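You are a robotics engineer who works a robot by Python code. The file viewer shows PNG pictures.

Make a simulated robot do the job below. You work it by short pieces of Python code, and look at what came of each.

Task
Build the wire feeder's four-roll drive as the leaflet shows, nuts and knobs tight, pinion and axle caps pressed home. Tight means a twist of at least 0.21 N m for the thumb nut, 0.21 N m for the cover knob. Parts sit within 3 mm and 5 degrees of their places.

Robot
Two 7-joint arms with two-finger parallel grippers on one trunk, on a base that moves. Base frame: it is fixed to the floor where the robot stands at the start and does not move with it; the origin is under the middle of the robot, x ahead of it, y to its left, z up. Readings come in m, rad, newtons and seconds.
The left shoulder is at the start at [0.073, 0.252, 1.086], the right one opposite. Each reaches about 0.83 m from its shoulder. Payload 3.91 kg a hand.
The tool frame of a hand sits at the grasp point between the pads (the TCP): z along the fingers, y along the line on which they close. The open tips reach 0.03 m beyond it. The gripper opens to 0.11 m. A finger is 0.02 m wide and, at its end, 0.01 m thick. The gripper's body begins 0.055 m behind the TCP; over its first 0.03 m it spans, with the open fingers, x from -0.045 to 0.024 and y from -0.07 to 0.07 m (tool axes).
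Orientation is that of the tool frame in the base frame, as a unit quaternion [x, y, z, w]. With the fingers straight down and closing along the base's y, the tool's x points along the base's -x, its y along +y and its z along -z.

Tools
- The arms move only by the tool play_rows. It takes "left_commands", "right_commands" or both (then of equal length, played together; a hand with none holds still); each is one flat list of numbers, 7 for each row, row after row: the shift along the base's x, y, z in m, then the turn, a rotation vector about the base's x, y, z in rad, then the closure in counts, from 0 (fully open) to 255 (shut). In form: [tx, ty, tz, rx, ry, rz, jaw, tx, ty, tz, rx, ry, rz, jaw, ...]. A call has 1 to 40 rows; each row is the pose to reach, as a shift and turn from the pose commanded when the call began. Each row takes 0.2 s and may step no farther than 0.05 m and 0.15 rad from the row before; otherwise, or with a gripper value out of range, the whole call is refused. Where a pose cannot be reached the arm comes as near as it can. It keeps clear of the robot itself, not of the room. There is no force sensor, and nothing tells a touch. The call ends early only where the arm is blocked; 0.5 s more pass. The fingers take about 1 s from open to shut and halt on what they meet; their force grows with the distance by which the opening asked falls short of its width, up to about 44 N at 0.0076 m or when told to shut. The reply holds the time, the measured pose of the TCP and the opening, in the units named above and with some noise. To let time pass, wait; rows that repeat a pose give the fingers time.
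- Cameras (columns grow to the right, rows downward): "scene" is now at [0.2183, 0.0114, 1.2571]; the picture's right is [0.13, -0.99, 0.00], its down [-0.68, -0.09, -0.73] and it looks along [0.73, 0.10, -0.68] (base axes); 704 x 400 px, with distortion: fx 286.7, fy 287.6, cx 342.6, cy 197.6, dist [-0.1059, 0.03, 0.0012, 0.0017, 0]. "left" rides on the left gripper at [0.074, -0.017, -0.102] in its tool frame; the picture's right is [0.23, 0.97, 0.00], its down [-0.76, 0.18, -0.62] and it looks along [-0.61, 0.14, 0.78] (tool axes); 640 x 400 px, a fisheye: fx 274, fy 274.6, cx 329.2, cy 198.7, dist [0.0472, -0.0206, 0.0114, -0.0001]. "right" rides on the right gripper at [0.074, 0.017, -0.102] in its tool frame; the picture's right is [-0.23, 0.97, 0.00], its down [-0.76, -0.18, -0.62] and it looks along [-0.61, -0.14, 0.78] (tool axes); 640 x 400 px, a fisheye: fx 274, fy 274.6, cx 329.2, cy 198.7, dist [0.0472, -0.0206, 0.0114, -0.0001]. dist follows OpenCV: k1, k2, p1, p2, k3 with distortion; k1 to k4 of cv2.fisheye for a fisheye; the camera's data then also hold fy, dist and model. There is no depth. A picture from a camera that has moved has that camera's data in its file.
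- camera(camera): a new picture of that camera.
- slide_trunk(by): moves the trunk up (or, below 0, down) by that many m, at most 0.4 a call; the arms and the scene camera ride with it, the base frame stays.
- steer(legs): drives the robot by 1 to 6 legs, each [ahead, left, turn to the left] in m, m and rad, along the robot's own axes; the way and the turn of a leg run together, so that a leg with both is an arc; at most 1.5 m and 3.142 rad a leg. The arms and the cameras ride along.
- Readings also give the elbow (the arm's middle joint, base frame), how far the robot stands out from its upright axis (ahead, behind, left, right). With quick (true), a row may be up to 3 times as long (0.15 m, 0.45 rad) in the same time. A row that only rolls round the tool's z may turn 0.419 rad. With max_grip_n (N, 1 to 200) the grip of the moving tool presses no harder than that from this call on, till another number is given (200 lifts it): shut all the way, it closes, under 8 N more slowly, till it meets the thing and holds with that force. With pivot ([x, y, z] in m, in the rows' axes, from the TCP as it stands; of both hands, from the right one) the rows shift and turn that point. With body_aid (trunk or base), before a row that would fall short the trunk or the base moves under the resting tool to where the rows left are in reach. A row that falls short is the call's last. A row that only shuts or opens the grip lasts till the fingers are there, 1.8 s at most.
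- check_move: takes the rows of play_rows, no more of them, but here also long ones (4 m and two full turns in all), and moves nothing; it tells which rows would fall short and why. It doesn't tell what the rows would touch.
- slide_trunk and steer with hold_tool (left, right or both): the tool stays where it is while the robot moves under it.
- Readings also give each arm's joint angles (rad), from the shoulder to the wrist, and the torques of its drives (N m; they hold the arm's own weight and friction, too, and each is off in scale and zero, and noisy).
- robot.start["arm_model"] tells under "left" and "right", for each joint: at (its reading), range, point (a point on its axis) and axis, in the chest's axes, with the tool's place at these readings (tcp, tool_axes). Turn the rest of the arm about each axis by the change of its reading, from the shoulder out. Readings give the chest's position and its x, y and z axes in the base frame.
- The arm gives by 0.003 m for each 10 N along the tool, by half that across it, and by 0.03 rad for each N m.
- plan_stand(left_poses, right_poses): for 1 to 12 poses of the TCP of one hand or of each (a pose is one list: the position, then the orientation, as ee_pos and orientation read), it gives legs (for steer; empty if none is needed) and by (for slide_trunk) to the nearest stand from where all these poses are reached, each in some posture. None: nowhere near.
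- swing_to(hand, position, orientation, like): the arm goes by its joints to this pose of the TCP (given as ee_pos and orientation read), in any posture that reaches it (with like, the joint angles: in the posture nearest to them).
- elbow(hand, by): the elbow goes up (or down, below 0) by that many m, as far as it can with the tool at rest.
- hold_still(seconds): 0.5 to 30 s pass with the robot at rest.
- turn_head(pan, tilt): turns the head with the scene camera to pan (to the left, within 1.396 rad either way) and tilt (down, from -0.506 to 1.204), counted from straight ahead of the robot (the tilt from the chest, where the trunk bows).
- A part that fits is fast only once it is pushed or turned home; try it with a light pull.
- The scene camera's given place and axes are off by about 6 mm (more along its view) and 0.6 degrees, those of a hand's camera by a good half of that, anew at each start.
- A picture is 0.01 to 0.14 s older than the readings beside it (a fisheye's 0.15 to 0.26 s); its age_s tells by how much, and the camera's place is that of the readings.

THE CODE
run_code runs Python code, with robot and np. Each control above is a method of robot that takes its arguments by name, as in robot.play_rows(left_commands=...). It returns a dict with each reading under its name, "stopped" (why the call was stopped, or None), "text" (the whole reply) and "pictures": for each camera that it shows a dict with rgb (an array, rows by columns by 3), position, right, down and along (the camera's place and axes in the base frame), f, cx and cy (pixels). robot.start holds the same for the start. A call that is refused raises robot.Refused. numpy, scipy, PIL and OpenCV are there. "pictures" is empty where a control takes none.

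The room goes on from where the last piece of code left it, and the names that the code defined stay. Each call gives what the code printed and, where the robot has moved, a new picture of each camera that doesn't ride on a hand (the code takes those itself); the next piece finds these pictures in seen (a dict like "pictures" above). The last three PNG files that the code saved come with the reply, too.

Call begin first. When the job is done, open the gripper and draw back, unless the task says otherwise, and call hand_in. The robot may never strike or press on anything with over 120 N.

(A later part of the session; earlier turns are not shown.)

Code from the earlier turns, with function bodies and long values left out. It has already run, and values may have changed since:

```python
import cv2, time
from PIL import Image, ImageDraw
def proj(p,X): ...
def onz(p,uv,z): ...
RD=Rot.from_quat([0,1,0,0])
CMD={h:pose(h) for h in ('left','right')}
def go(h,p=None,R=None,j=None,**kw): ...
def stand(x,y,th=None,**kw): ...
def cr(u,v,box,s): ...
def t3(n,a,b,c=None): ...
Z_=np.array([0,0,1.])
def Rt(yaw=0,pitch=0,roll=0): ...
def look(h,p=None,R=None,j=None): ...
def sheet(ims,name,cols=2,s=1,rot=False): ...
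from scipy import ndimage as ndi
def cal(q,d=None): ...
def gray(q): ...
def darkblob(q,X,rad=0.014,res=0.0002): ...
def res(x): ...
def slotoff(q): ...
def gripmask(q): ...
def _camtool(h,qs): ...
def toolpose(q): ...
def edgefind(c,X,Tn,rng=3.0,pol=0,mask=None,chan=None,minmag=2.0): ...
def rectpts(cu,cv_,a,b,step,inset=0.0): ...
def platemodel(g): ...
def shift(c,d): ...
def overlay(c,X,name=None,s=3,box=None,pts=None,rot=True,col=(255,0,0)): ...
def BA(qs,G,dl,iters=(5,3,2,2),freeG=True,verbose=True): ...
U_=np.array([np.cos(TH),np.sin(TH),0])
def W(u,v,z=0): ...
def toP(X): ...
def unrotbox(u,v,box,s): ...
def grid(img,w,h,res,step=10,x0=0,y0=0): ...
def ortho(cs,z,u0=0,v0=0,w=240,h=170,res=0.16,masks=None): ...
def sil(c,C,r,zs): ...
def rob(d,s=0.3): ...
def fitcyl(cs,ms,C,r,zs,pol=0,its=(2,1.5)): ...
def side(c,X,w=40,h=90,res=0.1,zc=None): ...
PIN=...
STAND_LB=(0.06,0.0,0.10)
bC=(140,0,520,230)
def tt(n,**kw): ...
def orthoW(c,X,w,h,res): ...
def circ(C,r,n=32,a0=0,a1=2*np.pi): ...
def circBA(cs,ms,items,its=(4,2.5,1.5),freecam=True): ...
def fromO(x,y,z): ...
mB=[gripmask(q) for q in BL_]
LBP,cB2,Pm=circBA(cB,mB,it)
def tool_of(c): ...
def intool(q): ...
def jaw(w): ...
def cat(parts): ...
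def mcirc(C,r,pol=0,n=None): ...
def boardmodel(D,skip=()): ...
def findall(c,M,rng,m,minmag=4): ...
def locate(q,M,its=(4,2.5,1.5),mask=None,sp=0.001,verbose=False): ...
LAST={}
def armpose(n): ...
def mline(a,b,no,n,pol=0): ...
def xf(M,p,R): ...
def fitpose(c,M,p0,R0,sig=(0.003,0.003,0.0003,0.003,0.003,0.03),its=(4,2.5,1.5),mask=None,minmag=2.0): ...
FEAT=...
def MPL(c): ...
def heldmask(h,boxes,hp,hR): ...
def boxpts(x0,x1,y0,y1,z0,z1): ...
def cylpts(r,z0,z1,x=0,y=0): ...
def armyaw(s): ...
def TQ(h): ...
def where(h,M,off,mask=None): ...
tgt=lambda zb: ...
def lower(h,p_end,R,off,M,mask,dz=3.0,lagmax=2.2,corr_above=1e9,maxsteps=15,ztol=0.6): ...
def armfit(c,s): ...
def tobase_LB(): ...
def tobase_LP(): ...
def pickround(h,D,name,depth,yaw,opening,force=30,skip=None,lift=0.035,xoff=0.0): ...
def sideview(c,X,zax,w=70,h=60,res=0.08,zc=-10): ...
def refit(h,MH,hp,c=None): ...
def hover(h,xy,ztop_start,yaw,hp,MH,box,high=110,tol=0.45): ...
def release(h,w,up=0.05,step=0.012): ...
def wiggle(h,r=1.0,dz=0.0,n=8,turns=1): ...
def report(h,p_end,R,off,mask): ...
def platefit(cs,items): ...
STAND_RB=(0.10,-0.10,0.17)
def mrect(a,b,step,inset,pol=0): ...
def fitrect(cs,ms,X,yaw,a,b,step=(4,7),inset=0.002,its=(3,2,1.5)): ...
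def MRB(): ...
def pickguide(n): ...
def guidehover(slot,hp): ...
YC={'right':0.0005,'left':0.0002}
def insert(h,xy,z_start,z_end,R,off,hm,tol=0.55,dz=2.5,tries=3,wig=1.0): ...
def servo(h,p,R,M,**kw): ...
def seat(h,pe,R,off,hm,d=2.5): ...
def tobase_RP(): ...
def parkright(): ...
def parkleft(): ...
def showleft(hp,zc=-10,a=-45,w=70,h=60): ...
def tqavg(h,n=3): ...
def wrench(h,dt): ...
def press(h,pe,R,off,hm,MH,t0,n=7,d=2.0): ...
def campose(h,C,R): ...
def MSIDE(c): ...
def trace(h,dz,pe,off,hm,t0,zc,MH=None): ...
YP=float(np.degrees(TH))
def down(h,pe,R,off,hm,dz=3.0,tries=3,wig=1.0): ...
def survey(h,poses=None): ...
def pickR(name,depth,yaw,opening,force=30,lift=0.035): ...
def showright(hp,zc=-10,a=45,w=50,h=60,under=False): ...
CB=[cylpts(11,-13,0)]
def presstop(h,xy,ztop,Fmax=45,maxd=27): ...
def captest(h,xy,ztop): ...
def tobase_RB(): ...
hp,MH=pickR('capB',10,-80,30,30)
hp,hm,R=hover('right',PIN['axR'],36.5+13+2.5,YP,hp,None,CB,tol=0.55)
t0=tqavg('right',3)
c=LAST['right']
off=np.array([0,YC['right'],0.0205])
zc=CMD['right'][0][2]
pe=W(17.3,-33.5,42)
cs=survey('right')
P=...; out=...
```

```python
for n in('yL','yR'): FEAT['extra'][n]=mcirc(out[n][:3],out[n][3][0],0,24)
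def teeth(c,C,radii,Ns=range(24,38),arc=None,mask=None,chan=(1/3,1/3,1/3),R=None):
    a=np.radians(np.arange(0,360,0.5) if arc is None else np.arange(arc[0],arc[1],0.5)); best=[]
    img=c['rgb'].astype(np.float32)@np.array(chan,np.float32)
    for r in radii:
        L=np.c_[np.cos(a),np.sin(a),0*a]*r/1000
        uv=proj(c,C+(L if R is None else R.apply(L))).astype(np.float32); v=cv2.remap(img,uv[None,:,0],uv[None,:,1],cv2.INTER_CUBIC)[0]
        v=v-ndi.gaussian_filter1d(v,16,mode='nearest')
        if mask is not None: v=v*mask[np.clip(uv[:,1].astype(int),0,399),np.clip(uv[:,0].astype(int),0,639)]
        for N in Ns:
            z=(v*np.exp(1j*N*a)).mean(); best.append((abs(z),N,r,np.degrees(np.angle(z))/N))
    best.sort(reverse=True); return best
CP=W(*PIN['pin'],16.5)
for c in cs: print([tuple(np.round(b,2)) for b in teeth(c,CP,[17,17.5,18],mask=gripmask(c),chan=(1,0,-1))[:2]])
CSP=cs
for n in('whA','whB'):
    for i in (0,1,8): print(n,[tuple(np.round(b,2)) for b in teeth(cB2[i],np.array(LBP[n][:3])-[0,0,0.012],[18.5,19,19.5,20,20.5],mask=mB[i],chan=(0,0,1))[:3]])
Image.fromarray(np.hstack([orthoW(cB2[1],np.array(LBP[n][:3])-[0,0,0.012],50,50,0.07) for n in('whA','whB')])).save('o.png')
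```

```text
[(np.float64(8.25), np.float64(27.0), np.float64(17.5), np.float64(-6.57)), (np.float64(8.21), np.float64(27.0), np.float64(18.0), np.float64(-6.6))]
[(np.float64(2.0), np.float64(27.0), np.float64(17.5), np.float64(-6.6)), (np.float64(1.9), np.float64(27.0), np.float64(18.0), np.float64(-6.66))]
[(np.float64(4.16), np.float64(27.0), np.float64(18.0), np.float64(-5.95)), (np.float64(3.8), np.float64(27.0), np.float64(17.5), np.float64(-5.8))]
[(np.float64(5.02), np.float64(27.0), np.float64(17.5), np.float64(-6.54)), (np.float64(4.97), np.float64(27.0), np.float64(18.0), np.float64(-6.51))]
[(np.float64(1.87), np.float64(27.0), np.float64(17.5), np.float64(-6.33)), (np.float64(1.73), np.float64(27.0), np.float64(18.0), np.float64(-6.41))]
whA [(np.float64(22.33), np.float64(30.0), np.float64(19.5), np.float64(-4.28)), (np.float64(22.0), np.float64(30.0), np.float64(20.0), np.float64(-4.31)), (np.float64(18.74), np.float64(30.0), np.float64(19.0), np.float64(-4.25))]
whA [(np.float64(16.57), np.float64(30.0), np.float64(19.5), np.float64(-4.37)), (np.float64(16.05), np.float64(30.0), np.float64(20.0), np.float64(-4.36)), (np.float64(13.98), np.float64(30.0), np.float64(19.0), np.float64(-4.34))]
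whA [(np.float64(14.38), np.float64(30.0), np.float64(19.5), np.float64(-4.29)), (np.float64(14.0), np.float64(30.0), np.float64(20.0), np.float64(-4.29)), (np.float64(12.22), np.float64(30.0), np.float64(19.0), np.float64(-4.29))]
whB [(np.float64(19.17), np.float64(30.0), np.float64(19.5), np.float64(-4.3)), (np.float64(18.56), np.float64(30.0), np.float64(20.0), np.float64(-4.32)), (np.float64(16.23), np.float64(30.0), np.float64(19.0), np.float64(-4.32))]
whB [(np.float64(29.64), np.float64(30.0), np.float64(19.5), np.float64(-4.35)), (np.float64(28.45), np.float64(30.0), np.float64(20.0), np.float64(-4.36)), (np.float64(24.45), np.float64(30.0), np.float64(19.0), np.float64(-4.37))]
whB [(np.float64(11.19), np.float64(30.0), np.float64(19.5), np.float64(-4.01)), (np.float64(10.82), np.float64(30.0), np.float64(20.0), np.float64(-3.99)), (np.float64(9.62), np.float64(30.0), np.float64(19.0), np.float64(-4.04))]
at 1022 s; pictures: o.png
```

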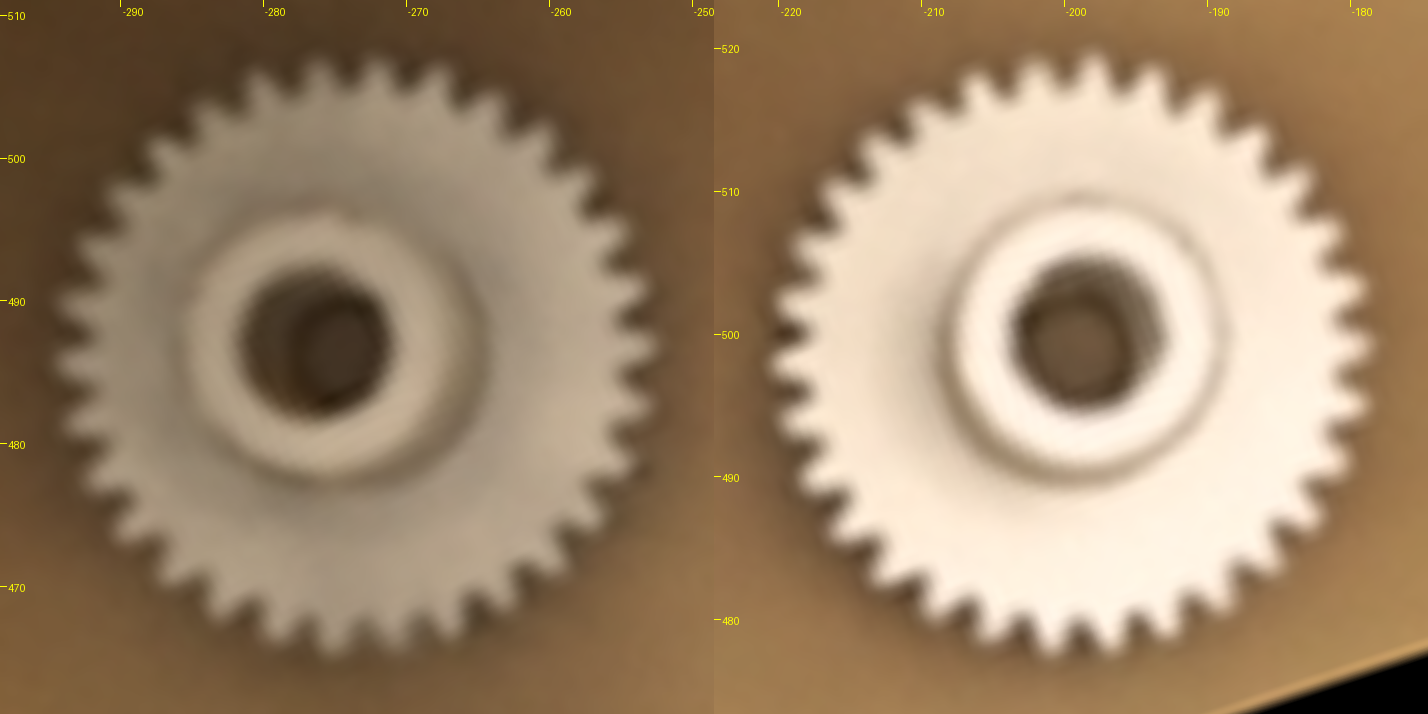

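```python
KC={'L':W(18.45,33.57),'R':W(18.7,-33.7)}
for s_ in 'LR':
    for c in CSP[:3]:
        d=c['position']-KC[s_]; a0=np.degrees(np.arctan2(d[1],d[0]))
        print(s_,[np.round(b,2).tolist() for b in teeth(c,KC[s_]+Z_*0.009,[19.5,20,20.5],[30],arc=(a0-48,a0+48),chan=(-1/3,)*3)[:1]])
def meshphase(C1,phi1,N1,C2,N2):
    a=np.degrees(np.arctan2(*(C2-C1)[[1,0]])); s1=(phi1-a)*N1/360; ph=a+180+(0.5-s1)*360/N2; return (ph+180/N2)%(360/N2)-180/N2
PH={s_:meshphase(CP,-6.55,27,W(*PIN['drv'+s_]),30) for s_ in 'LR'}; print(PH,{s_:meshphase(W(*PIN['drv'+s_]),PH[s_],30,KC[s_],30) for s_ in 'LR'})
go('right',W(-20,-20,150),Rt(-20)); parkright(); stand(*STAND_LB); LAST['leftbias']=0
hp,MH=pickround('left',LBP,'whA',9.5,10,30,30)
def heldphase(hp):
    q=look('left'); ct=intool(q); b=teeth(ct,hp+[0,0,0.0195],[19.5,20,20.5],[30],arc=(180-42,180+42),chan=(0,0,1),R=RD)[0]; print('teeth in hand (at yaw 0)',np.round(b,2)); return b[3]
ph=heldphase(hp)
tobase_LP()
WB=[cylpts(9.5,-12,0),cylpts(21.5,-20,-12)]
yaw=PH['L']-ph; yaw=YP+(yaw-YP+6)%12-6; print('yaw',yaw)
```

```text
L [[10.54, 30.0, 19.5, 4.44]]
L [[2.75, 30.0, 20.0, 4.62]]
L [[1.34, 30.0, 19.5, -0.49]]
R [[4.91, 30.0, 19.5, -1.76]]
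R [[2.79, 30.0, 19.5, -2.0]]
R [[3.99, 30.0, 19.5, -2.6]]
{'L': np.float64(-5.262863233161397), 'R': np.float64(-5.994504230635016)} {'L': np.float64(5.819830761281651), 'R': np.float64(-4.104623820934364)}
base [0.0576 0.0043 0.097 ]
 servo [ 0.44 -1.69  3.04] [0.11 0.14 0.1 ] (149, 150, 0.1)
 servo [-0.24  1.07 -0.67] [0.01 0.2  0.1 ] (148, 150, 0.11)
 servo [-0.06 -0.14 -0.58] [0.07 0.19 0.08] (148, 149, 0.09)
 servo [ 0.21  0.94 -0.33] [0.01 0.19 0.09] (143, 150, 0.14)
 servo [ 0.33 -0.17  0.78] [0.06 0.13 0.08] (139, 150, 0.15)
gap 0.0181
fit (129, 134, 0.14) [ 1.7  0.3 -1.3] [-0.01 -0.02  0.05]
top in tool [-0.2463 -0.1341 19.8807]
gap 0.0181
  pose fit [-0.11  0.09 19.83] [-0.   -0.01 -0.  ] 15 32 0.53
teeth in hand (at yaw 0) [ 7.62 30.   20.   -3.14]
base [ 0.281  -0.3069  0.04  ]
yaw 9.875598001483795
at 1046 s; pictures: scene, held.png
```

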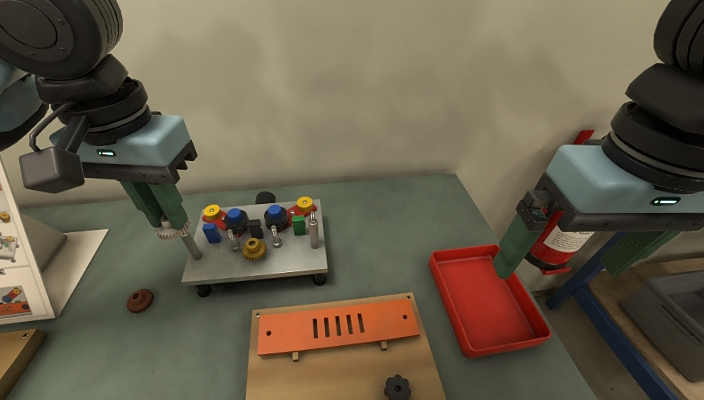

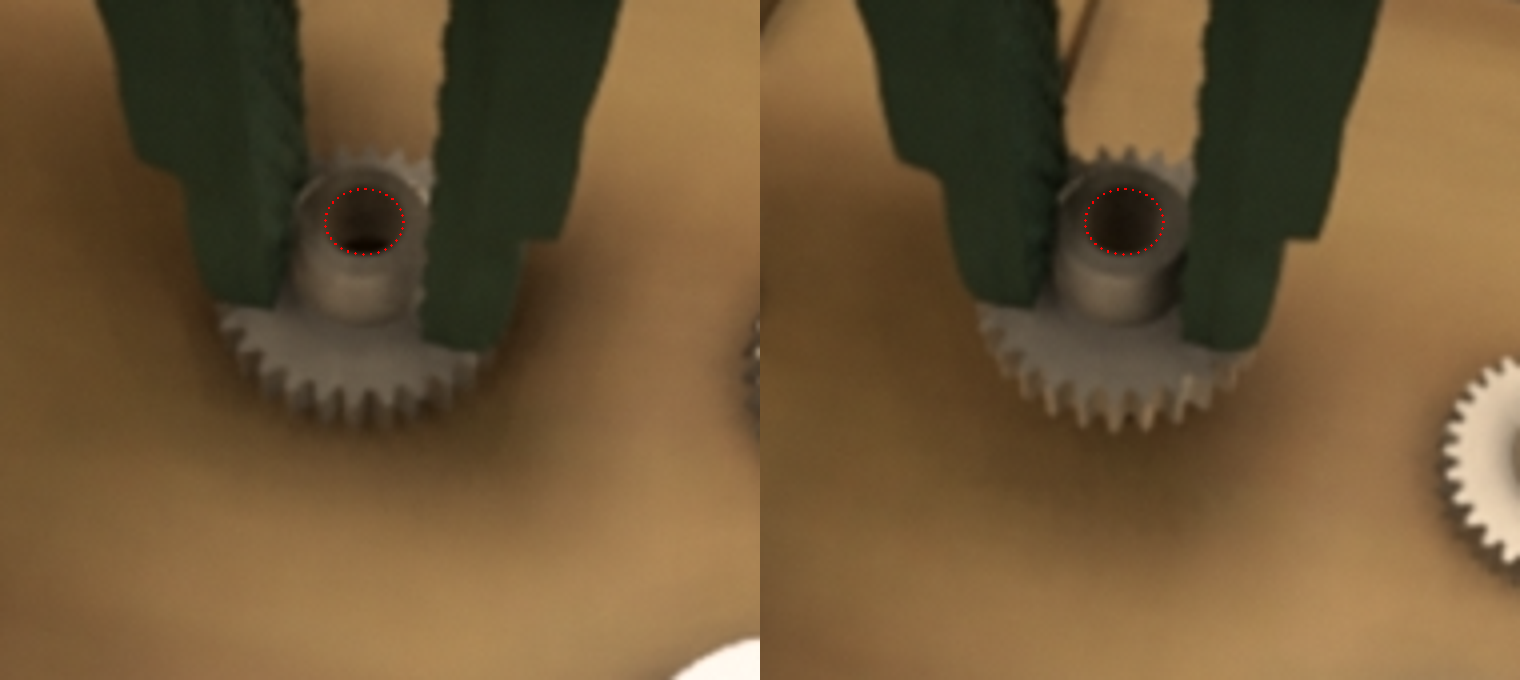

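```python
def descend(h,pe,off,hm,dz=2.5,Fmax=5.0,n=25,MH=None,t0=None,recenter=True):
    t0=tqavg(h,3) if t0 is None else t0; zc=CMD[h][0][2]; X=None
    for k in range(n):
        d=dz if X is None else float(np.clip((X-pe)[2]*1000+1.0,1.2,dz))
        if X is not None and recenter and np.linalg.norm((X-pe)[:2])>0.0007 and abs(F[2])<1.5 and np.linalg.norm(F[:2])<2:
            go(h,CMD[h][0]-np.clip((X-pe)*[0.6,0.6,0],-0.0008,0.0008))
        X,F=trace(h,-d,pe,off,hm,t0,zc,MH)
        if F[2]>Fmax or (X-pe)[2]<-0.002: break
    return X,F,t0
hp[1]=0.0002
hp,hm,R=hover('left',PIN['drvL'],44+20+2.5,9.4,hp,None,WB,tol=0.6)
pe=W(*PIN['drvL'],28.5)
X,F,t0=descend('left',pe,hp,hm,dz=3.0)
c=LAST['left']; overlay(c,c['pts'],'o',3)
```

```text
servo [-0.81  0.9  -1.01] [-0.26  0.04  0.24] (91, 97, 0.13)
 servo [ 0.31 -0.   -0.12] [-0.3   0.08  0.22] (90, 98, 0.11)
 servo [ 0.27  0.31 -0.15] [-0.28  0.04  0.2 ] (92, 96, 0.14)
-3.0 hand [ 0.57 -0.14 35.08]  F [-0.2 -0.3  0.3  0.  -0.   0. ]
-6.0 hand [ 0.5  -0.1  32.01]  F [ 0.7 -0.5  0.4  0.1  0.1  0. ]
-9.0 hand [ 0.6  -0.07 28.99]  F [ 0.7 -0.6  0.1  0.1  0.2  0.1]
-12.0 hand [ 1.04  0.08 25.79]  F [-0.3 -0.5 -0.1  0.1 -0.   0. ]
-15.0 hand [ 0.12  0.07 22.84]  F [-0.8  0.5  0.4 -0.1 -0.1  0. ]
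-18.0 hand [ 0.03  0.03 19.71]  F [-0.6 -0.6  0.3  0.1 -0.1 -0. ]
-21.0 hand [-0.05  0.32 17.93]  F [ 0.4 -2.9  1.1  0.   0.1 -0. ]
-24.0 hand [-0.59  0.27 14.68]  F [ 1.8 -3.3  2.  -0.1 -0.  -0. ]
-27.0 hand [-0.35  0.46 12.  ]  F [-0.3 -2.8  1.  -0.2 -0.2  0. ]
-30.0 hand [-0.36  0.23  8.87]  F [-1.8  1.2  0.3 -0.4 -0.4  0. ]
-33.0 hand [-0.31  0.21  5.08]  F [-0.  -0.  -0.1 -0.  -0.   0. ]
-36.0 hand [-0.35  0.15  2.11]  F [-1.1 -0.5 -0.   0.1 -0.2  0. ]
-39.0 hand [-0.22  0.29  0.86]  F [-0.3  0.7  3.  -0.1 -0.   0.1]
-40.9 hand [-0.18  0.24  0.89]  F [ 0.2  0.8  6.6  0.   0.2 -0. ]
at 1074 s; pictures: scene, o.png
```

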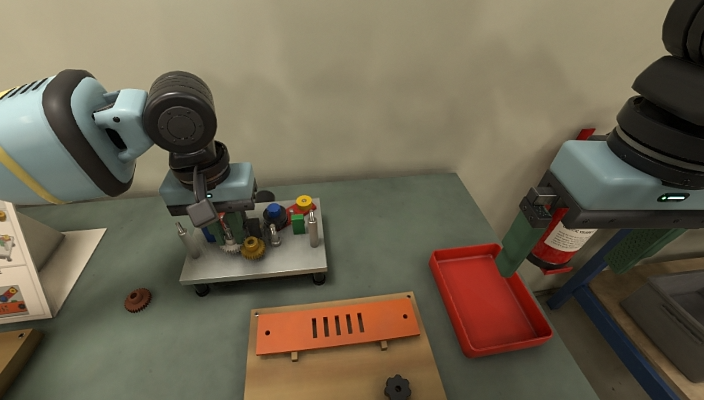

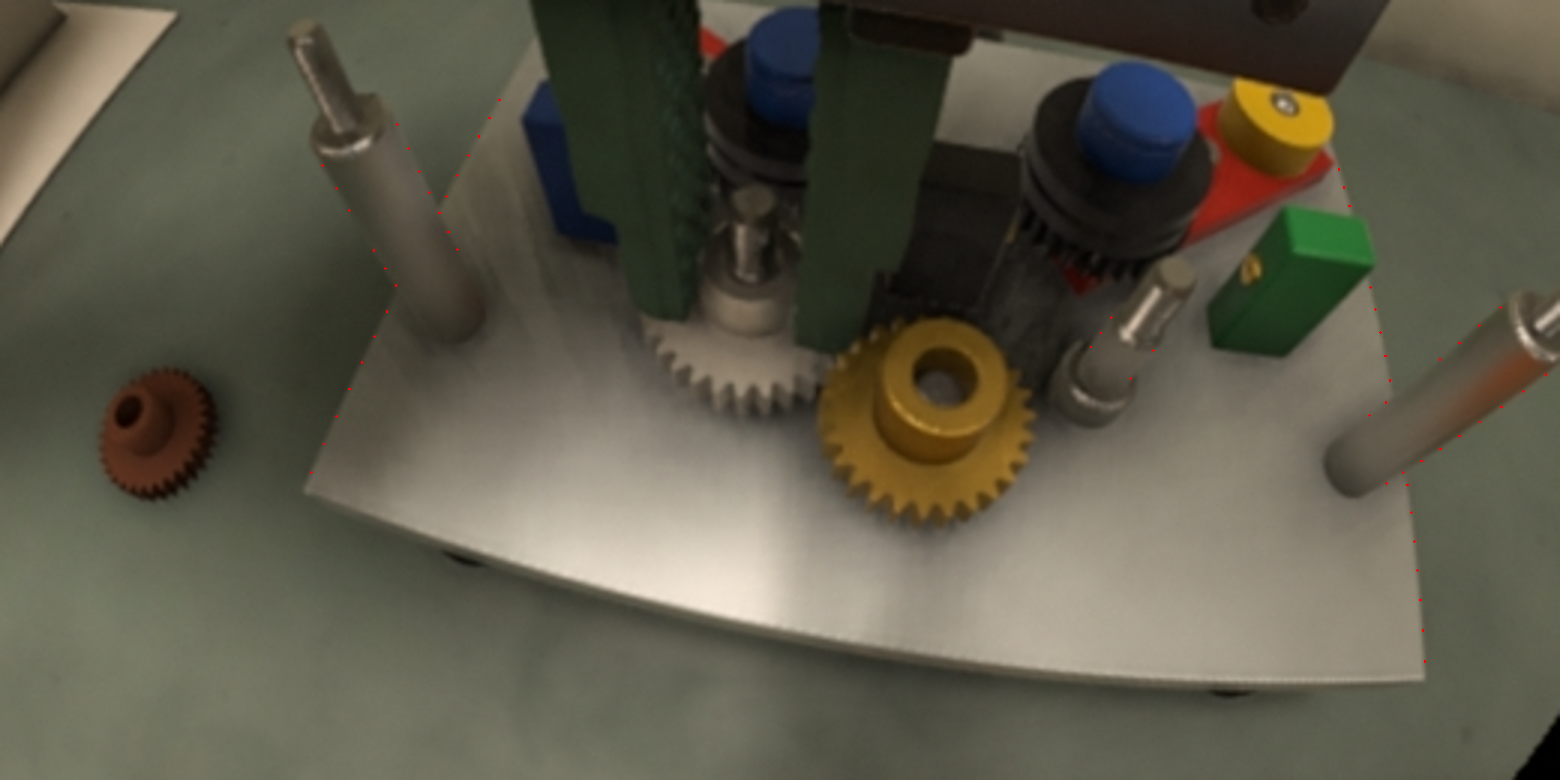

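```python
go('left',CMD['left'][0]+Z_*0.0025); release('left',23,0.05,0.008); FEAT['pins'].pop('drvL')
tobase_LB()
hp,MH=pickround('left',LBP,'whB',9.5,10,30,30); ph=heldphase(hp)
tobase_LP()
yaw=PH['R']-(ph-2.3)/2; yaw=YP+(yaw-YP+6)%12-6; print('yaw',yaw)
hp[1]=0.0002
hp,hm,R=hover('left',PIN['drvR'],44+20+2.5,yaw,hp,None,WB,tol=0.6)
pe=W(*PIN['drvR'],28.5)
X,F,t0=descend('left',pe,hp,hm,dz=3.0)
c=LAST['left']; overlay(c,c['pts'],'o',3)
```

```text
base [0.0529 0.0137 0.094 ]
 servo [ 1.12 -0.66  1.28] [ 0.13 -0.19  0.01] (140, 144, 0.17)
 servo [ 0.04 -0.7  -0.89] [ 0.15 -0.23  0.03] (136, 143, 0.16)
 servo [ 0.1  -0.7   0.18] [ 0.12 -0.19 -0.01] (137, 144, 0.19)
 servo [ 0.17 -0.82 -0.69] [ 0.14 -0.12  0.04] (124, 139, 0.2)
 servo [-0.88  0.2   0.2 ] [ 0.16 -0.09  0.05] (112, 137, 0.18)
 servo [0.05 0.18 0.37] [ 0.18 -0.2   0.01] (114, 138, 0.19)
gap 0.0183
fit (107, 121, 0.17) [-0.3  0.9 -0.1] [-0.07 -0.04  0.  ]
top in tool [-0.2051  0.3379 20.1172]
gap 0.0183
  pose fit [ 0.26  0.13 20.15] [-0.  0. -0.] 12 20 0.28
teeth in hand (at yaw 0) [ 4.9 30.  19.5 -2.8]
base [ 0.2771 -0.309   0.062 ]
yaw 8.554143902372461
 servo [-1.44  3.95 -1.44] [0.15 0.09 0.22] (83, 86, 0.13)
 servo [ 0.01 -0.07 -0.45] [0.18 0.03 0.28] (87, 90, 0.11)
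 servo [ 1.   -1.86  1.01] [0.18 0.1  0.3 ] (84, 89, 0.1)
 servo [-0.1  -0.62  0.05] [0.25 0.05 0.3 ] (91, 92, 0.12)
 servo [-0.2   0.47  0.15] [0.21 0.08 0.25] (89, 90, 0.12)
-3.0 hand [ 1.14 -0.29 34.86]  F [ 0.1  0.  -0.6 -0.  -0.   0. ]
-6.0 hand [-0.94  0.48 31.67]  F [-1.4  0.8  0.2 -0.1 -0.3  0. ]
-9.0 hand [-0.   -0.67 28.53]  F [-1.1  0.9  0.2 -0.2 -0.3  0. ]
-12.0 hand [ 0.56  0.7  26.31]  F [-2.1  0.2 -0.4 -0.  -0.4  0. ]
-15.0 hand [ 0.05  0.43 22.36]  F [-1.9  0.7 -0.  -0.2 -0.3  0. ]
-18.0 hand [ 0.16  0.52 19.41]  F [-1.  -0.   0.4 -0.  -0.2  0. ]
-21.0 hand [ 0.06  0.17 16.61]  F [-2.6 -1.1  0.2 -0.1 -0.4  0. ]
-24.0 hand [ 0.27 -0.02 13.92]  F [-4.7  0.2  0.8 -0.2 -0.4  0. ]
-27.0 hand [ 0.32 -0.1  10.93]  F [-4.8  0.9  1.  -0.2 -0.2  0. ]
-30.0 hand [ 0.27 -0.02  7.6 ]  F [-3.7 -0.5  1.3  0.  -0.   0. ]
-33.0 hand [0.29 0.04 4.65]  F [-3.3 -3.   1.5 -0.  -0.1  0. ]
-36.0 hand [ 0.37 -0.01  1.35]  F [-4.3 -2.2  1.5 -0.2 -0.4  0. ]
-38.4 hand [ 0.32 -0.04 -0.35]  F [-3.7 -2.4  1.  -0.2 -0.3  0. ]
-39.6 hand [ 0.35 -0.05 -0.36]  F [-5.6  1.   4.1 -0.3 -0.5  0.1]
-40.8 hand [ 0.35 -0.06 -0.39]  F [-4.   0.3  6.9 -0.  -0.2  0.1]
at 1132 s; pictures: scene, held.png, o.png
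```

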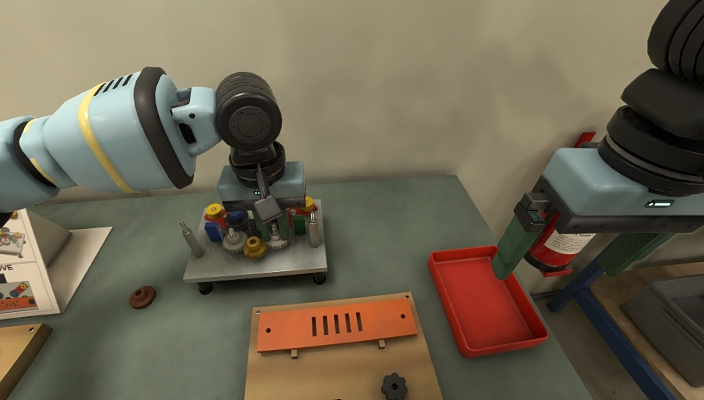

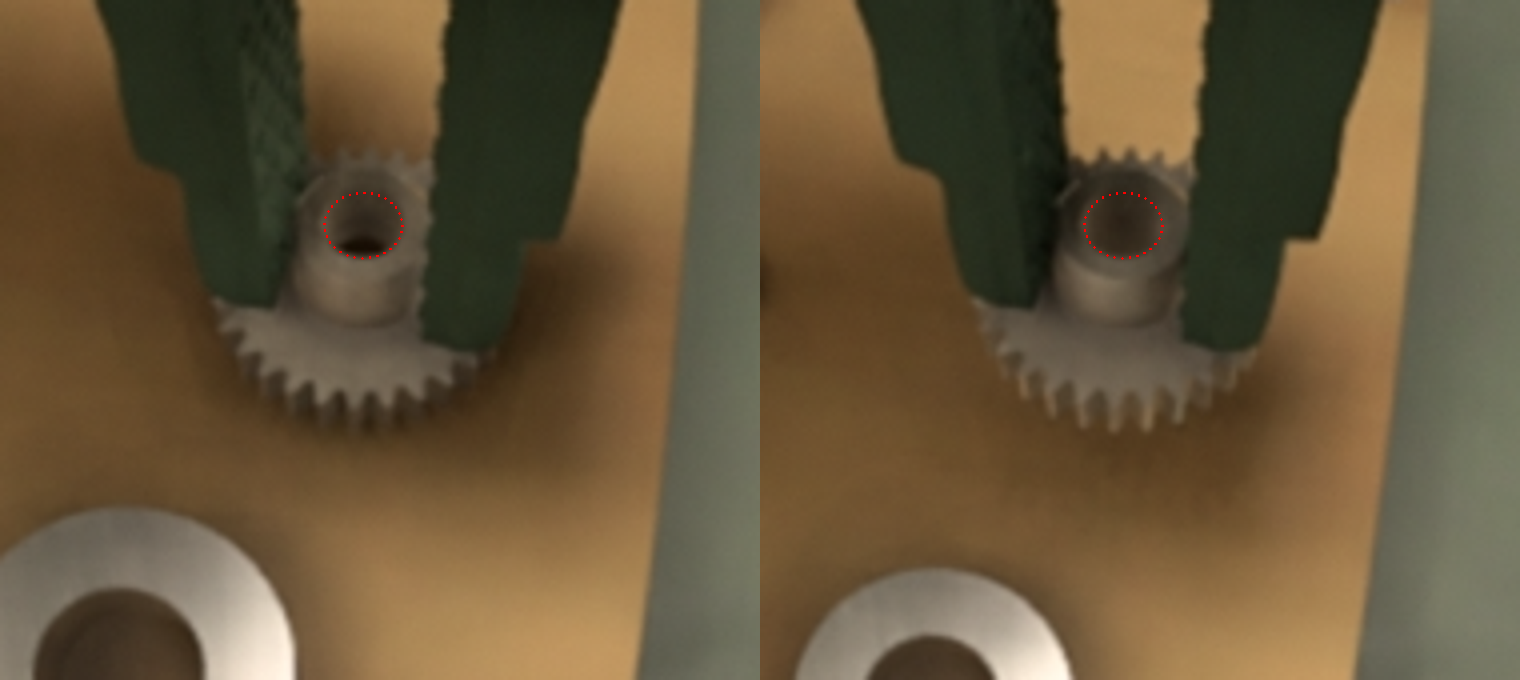

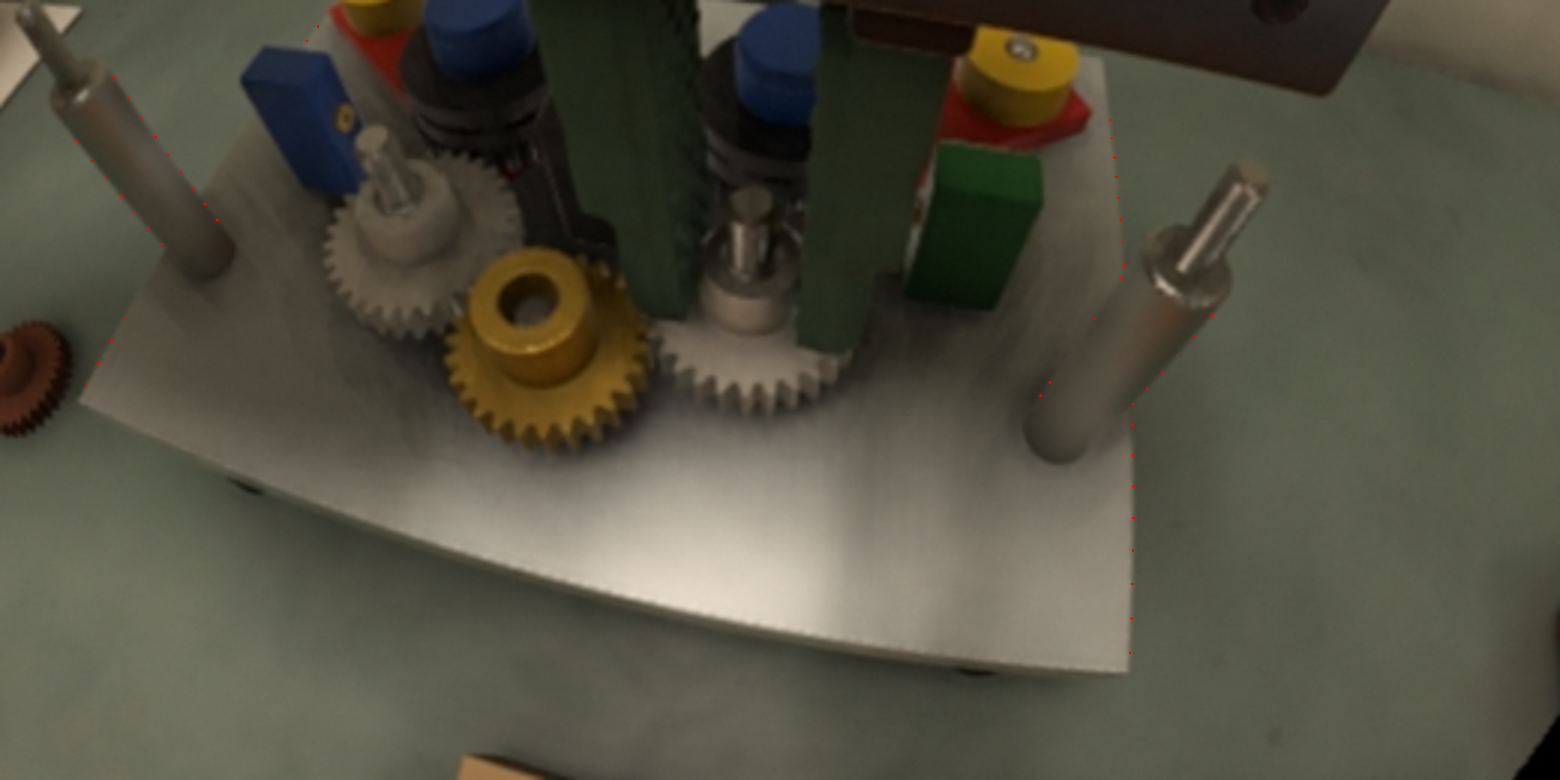

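```python
go('left',CMD['left'][0]+Z_*0.0025); release('left',23,0.055,0.008); FEAT['pins'].pop('drvR')
go('left',W(-10,-20,140),Rt(10),jaw(0.11))
cs=survey('left',[(W(0,0,135),Rt(10)),(W(-45,0,120),Rt(10,28)),(W(-10,0,135),Rt(55)),(W(-10,0,135),Rt(-40)),(W(-20,0,135),Rt(-90))])
out,P=platefit(cs,{'kL':[*PIN['axL'],28.8,[19.6],[0]],'kR':[*PIN['axR'],28.8,[19.6],[0]],'wL':[*PIN['drvL'],28.5,[9],[0]],'wR':[*PIN['drvR'],28.5,[9],[0]]})
overlay(cs[1],P,'o',4,box=bC)
Image.fromarray(ortho([cs[0]],16.5,u0=-15,w=130,h=110,res=0.1)).save('o2.png')
Image.fromarray(np.hstack([side(cs[1],W(*PIN['drvL']),56,70),side(cs[1],W(*PIN['drvR']),56,70)])).save('o3.png')
```

```text
fit (122, 131, 0.13) [1.2 0.5 0.7] [-0.05  0.06  0.03]
fit (125, 127, 0.09) [1.2 1.  1.9] [0.02 0.02 0.05]
fit (124, 131, 0.08) [ 1.1 -0.5  1.4] [-0.01 -0.07  0.01]
fit (143, 155, 0.15) [ 0.2  0.8 -0.5] [0.04 0.03 0.08]
fit (115, 117, 0.13) [ 1.  -0.6  0.6] [-0.01 -0.02  0.19]
kL [ 0.8019 -0.104   0.9285] d [38.8]
kR [ 0.8134 -0.1703  0.9286] d [38.8]
wL [ 0.7619 -0.1099  0.9273] d [17.2]
wR [ 0.7734 -0.1774  0.9285] d [17.2]
    kL [18.58 33.44 28.85]
    kR [ 18.75 -33.79  28.96]
    wL [-21.83  34.48  27.66]
    wR [-21.95 -34.07  28.79]
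at 1147 s; pictures: scene, o.png, o2.png, o3.png
```

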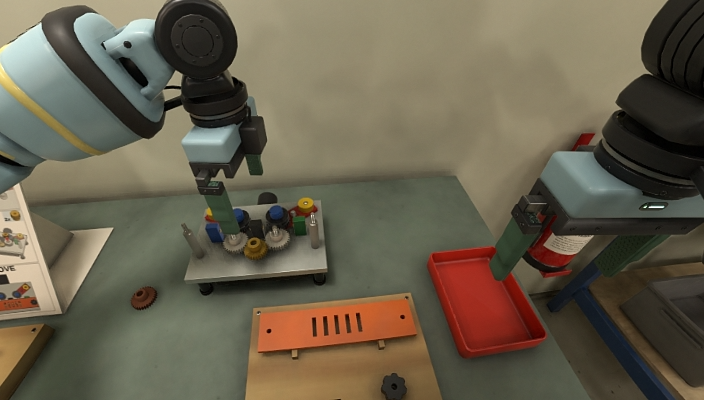

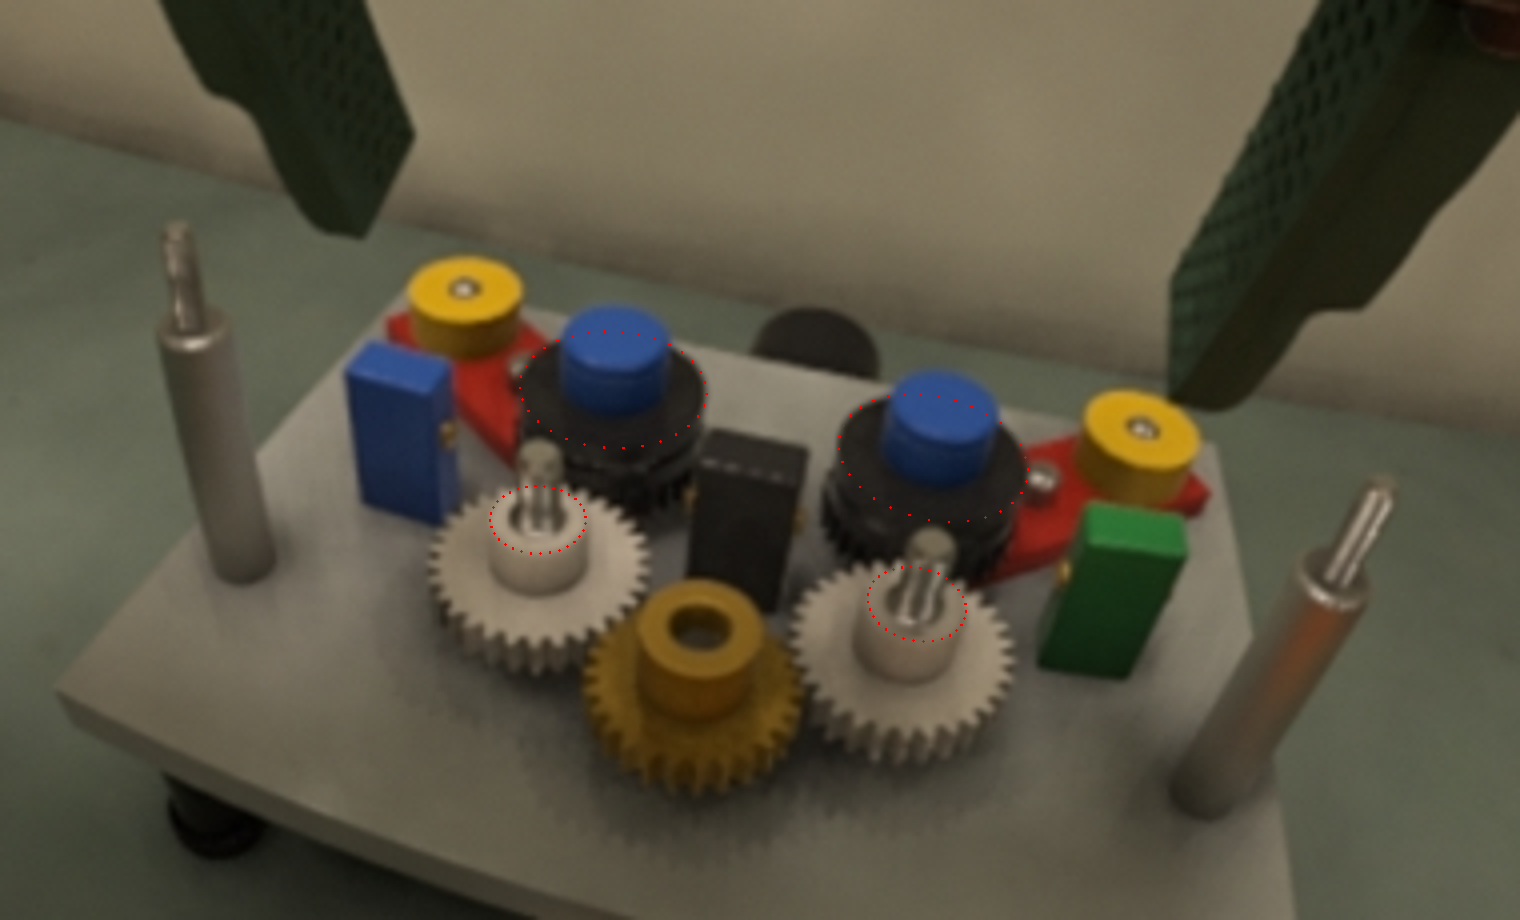

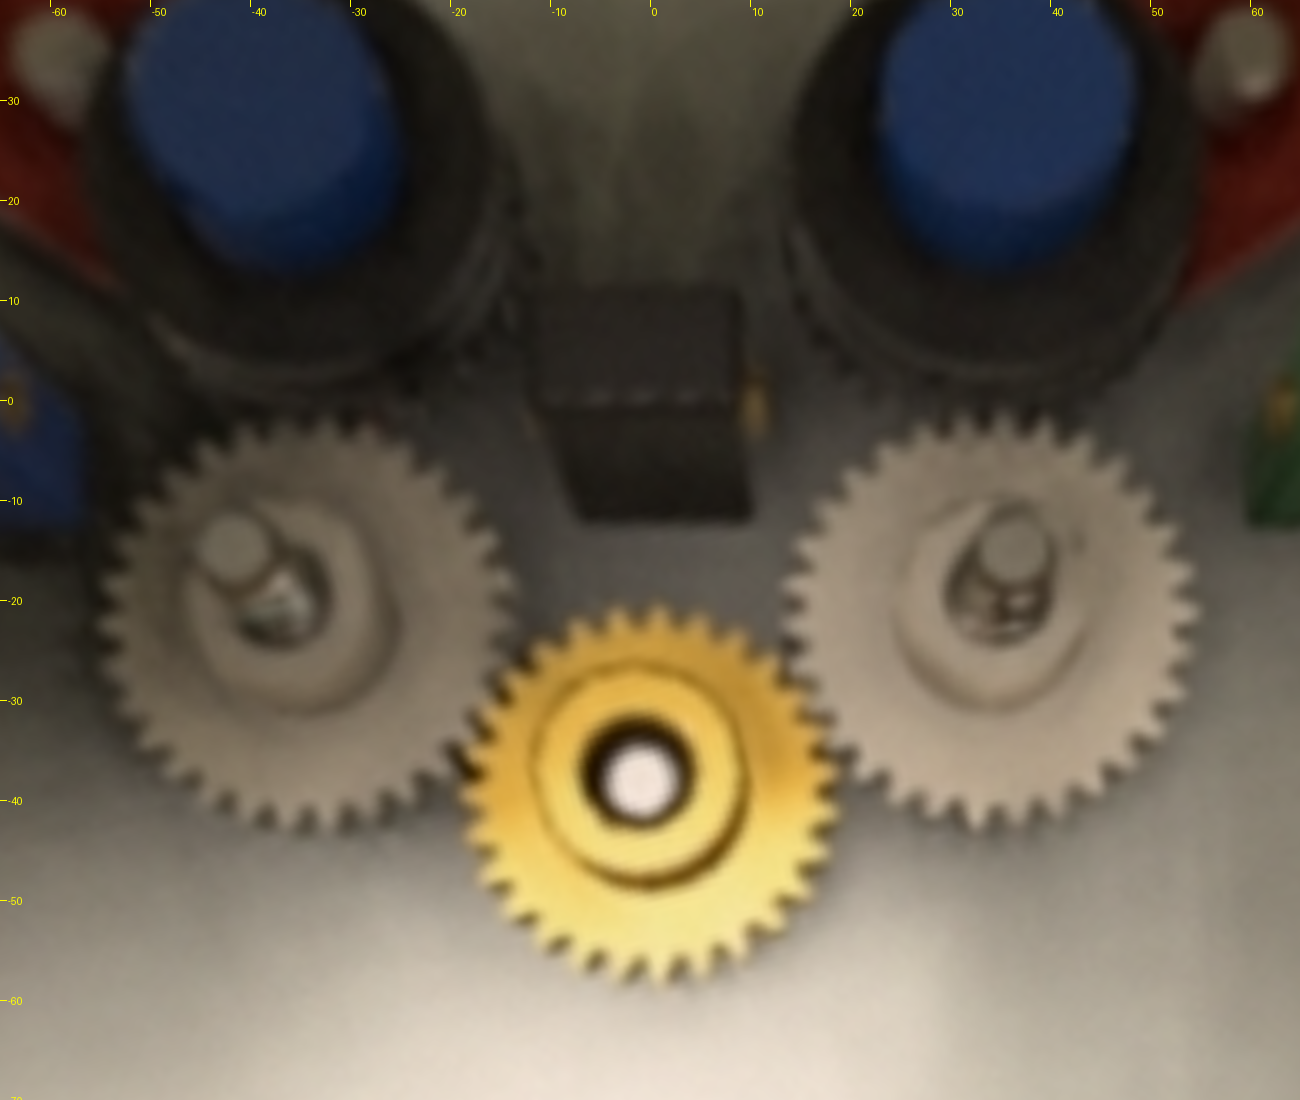

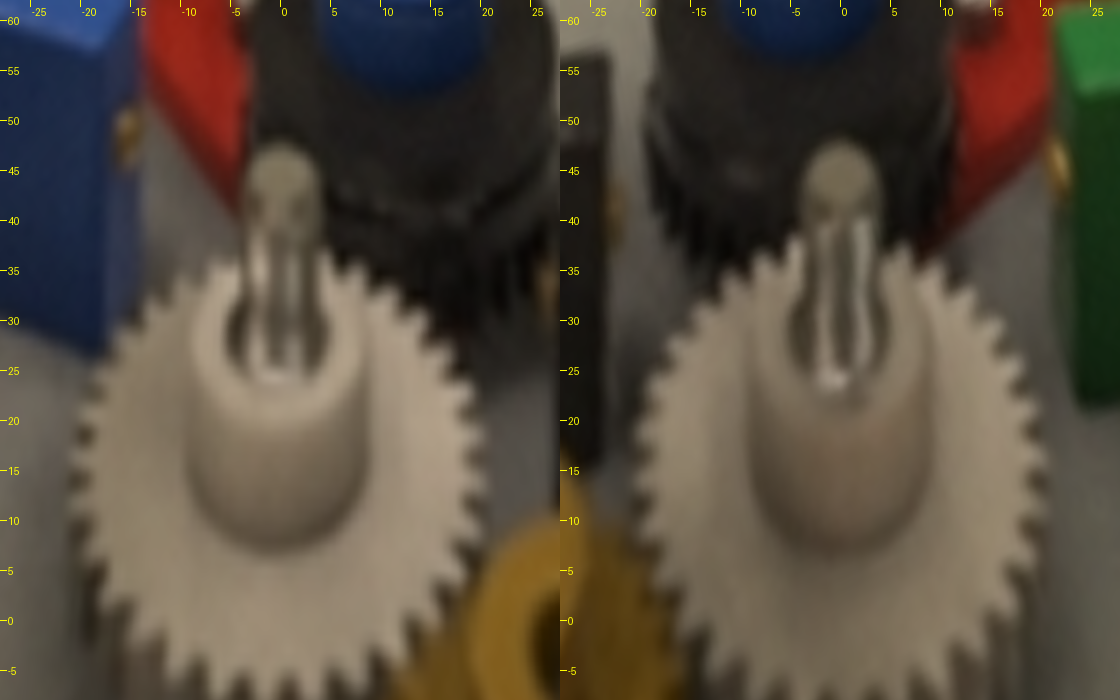

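```python
go('left',W(-20,20,150),Rt(-20))
tobase_LB()
# extra marks on the nearly empty left board: its corner screws
scr={}
for n,X in dict(s1=[0.6094,0.1809,0.8626],s2=fromO(341,401,0.863),s3=[0.3842,0.1465,0.863]).items():
    best=[]
    for c in cB2:
        b=darkblob(c,np.array(X),0.007,0.0001)
        if b: best.append(onz(c,b[0],0.8632))
    print(n,X,np.array(best)[:,:2].round(4).tolist() if best else None)
hp,MH=pickround('left',LBP,'rollA',5.0,10,50,30)
```

```text
base [0.062 0.005 0.098]
s1 [0.6094, 0.1809, 0.8626] [[0.6102, 0.1808], [0.6101, 0.1811], [0.6102, 0.1802], [0.6102, 0.1808], [0.6101, 0.1806], [0.6103, 0.1797], [0.6097, 0.1816]]
s2 [0.3347 0.4218 0.863 ] None
s3 [0.3842, 0.1465, 0.863] None
 servo [-0.99  1.12 -1.54] [-0.19 -0.17  0.22] (124, 124, 0.13)
 servo [-0.85 -0.97  0.51] [-0.15 -0.17  0.21] (121, 122, 0.12)
 servo [0.62 0.4  0.36] [-0.18 -0.2   0.24] (123, 123, 0.13)
 servo [1.76 0.57 2.61] [-0.13 -0.21  0.23] (116, 123, 0.15)
 servo [-0.71  0.23 -0.03] [-0.12 -0.13  0.25] (119, 124, 0.16)
 servo [-0.5  -0.79 -0.1 ] [-0.16 -0.13  0.2 ] (122, 123, 0.15)
gap 0.0387
fit (64, 64, 0.17) [0.2 0.3 1. ] [ 0.   -0.01  0.  ]
top in tool [-0.04   -1.3253 25.7532]
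gap 0.0387
  pose fit [ 0.27  0.19 25.72] [ 0.   -0.01  0.  ] 44 57 0.27
at 1166 s; pictures: scene, held.png
```

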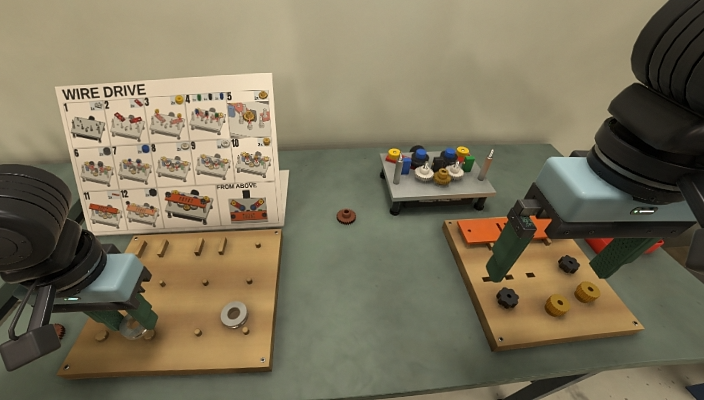

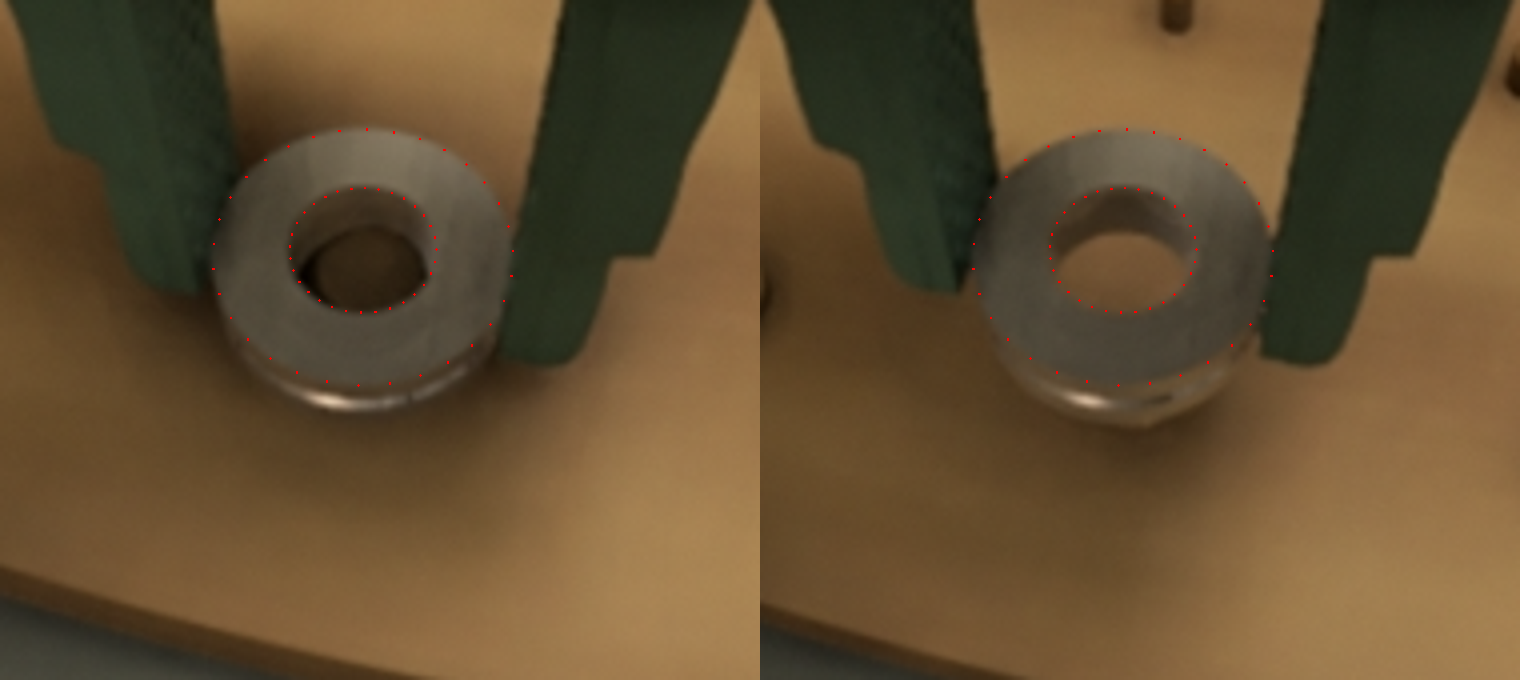

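```python
tobase_LP()
RB_=[cylpts(20,-12,0)]
hp,hm,R=hover('left',PIN['drvL'],44+12+3,YP,hp,MH,RB_,tol=0.8)
ztop=31.5+30-hp[2]*1000; print('stop with top at',ztop)
servo('left',W(*PIN['drvL'],43),R,MPL,mask=hm,off=hp,tol=0.5,n=4,step=0.008)
pe=W(*PIN['drvL'],ztop); t0=tqavg('left',3); zc=CMD['left'][0][2]
for k in range(6):
    X,F=trace('left',-1.8,pe,hp,hm,t0,zc)
    if F[2]>3.5 or (X-pe)[2]<0.0009: break
c=LAST['left']; refit('left',MH,hp,c); overlay(c,c['pts'],'o',3)
```

```text
base [ 0.2676 -0.3142  0.052 ]
 servo [-3.84  0.79  1.65] [-0.14  0.11 -0.03] (89, 95, 0.12)
 servo [ 0.5   0.13 -0.41] [-0.11  0.1  -0.03] (89, 96, 0.12)
  pose fit [ 0.35  0.21 25.46] [-0.   -0.03 -0.  ] 49 58 0.22
 servo [ 0.32  0.34 -0.51] [-0.17  0.13 -0.07] (92, 96, 0.11)
stop with top at 36.03707403902689
 servo [ 0.49 -0.98 -1.33] [-0.17  0.17 -0.07] (83, 88, 0.11)
 servo [ 0.36  0.02 -0.19] [-0.17  0.11 -0.06] (83, 85, 0.11)
-1.8 hand [-0.81  0.01  5.28]  F [-0.8  0.8 -0.2 -0.2 -0.1  0. ]
-3.6 hand [-0.81 -0.15  4.03]  F [-0.2 -0.6  0.1  0.  -0.   0. ]
-5.4 hand [-1.07  0.6   2.92]  F [ 2.3 -0.4  3.3 -0.1 -0.1  0. ]
-7.2 hand [-1.04  0.29  0.36]  F [ 0.2  0.9  0.6 -0.3 -0.1  0. ]
  pose fit [ 0.77  0.14 25.04] [ 0.   -0.04 -0.  ] 36 61 0.35
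at 1186 s; pictures: scene, o.png
```

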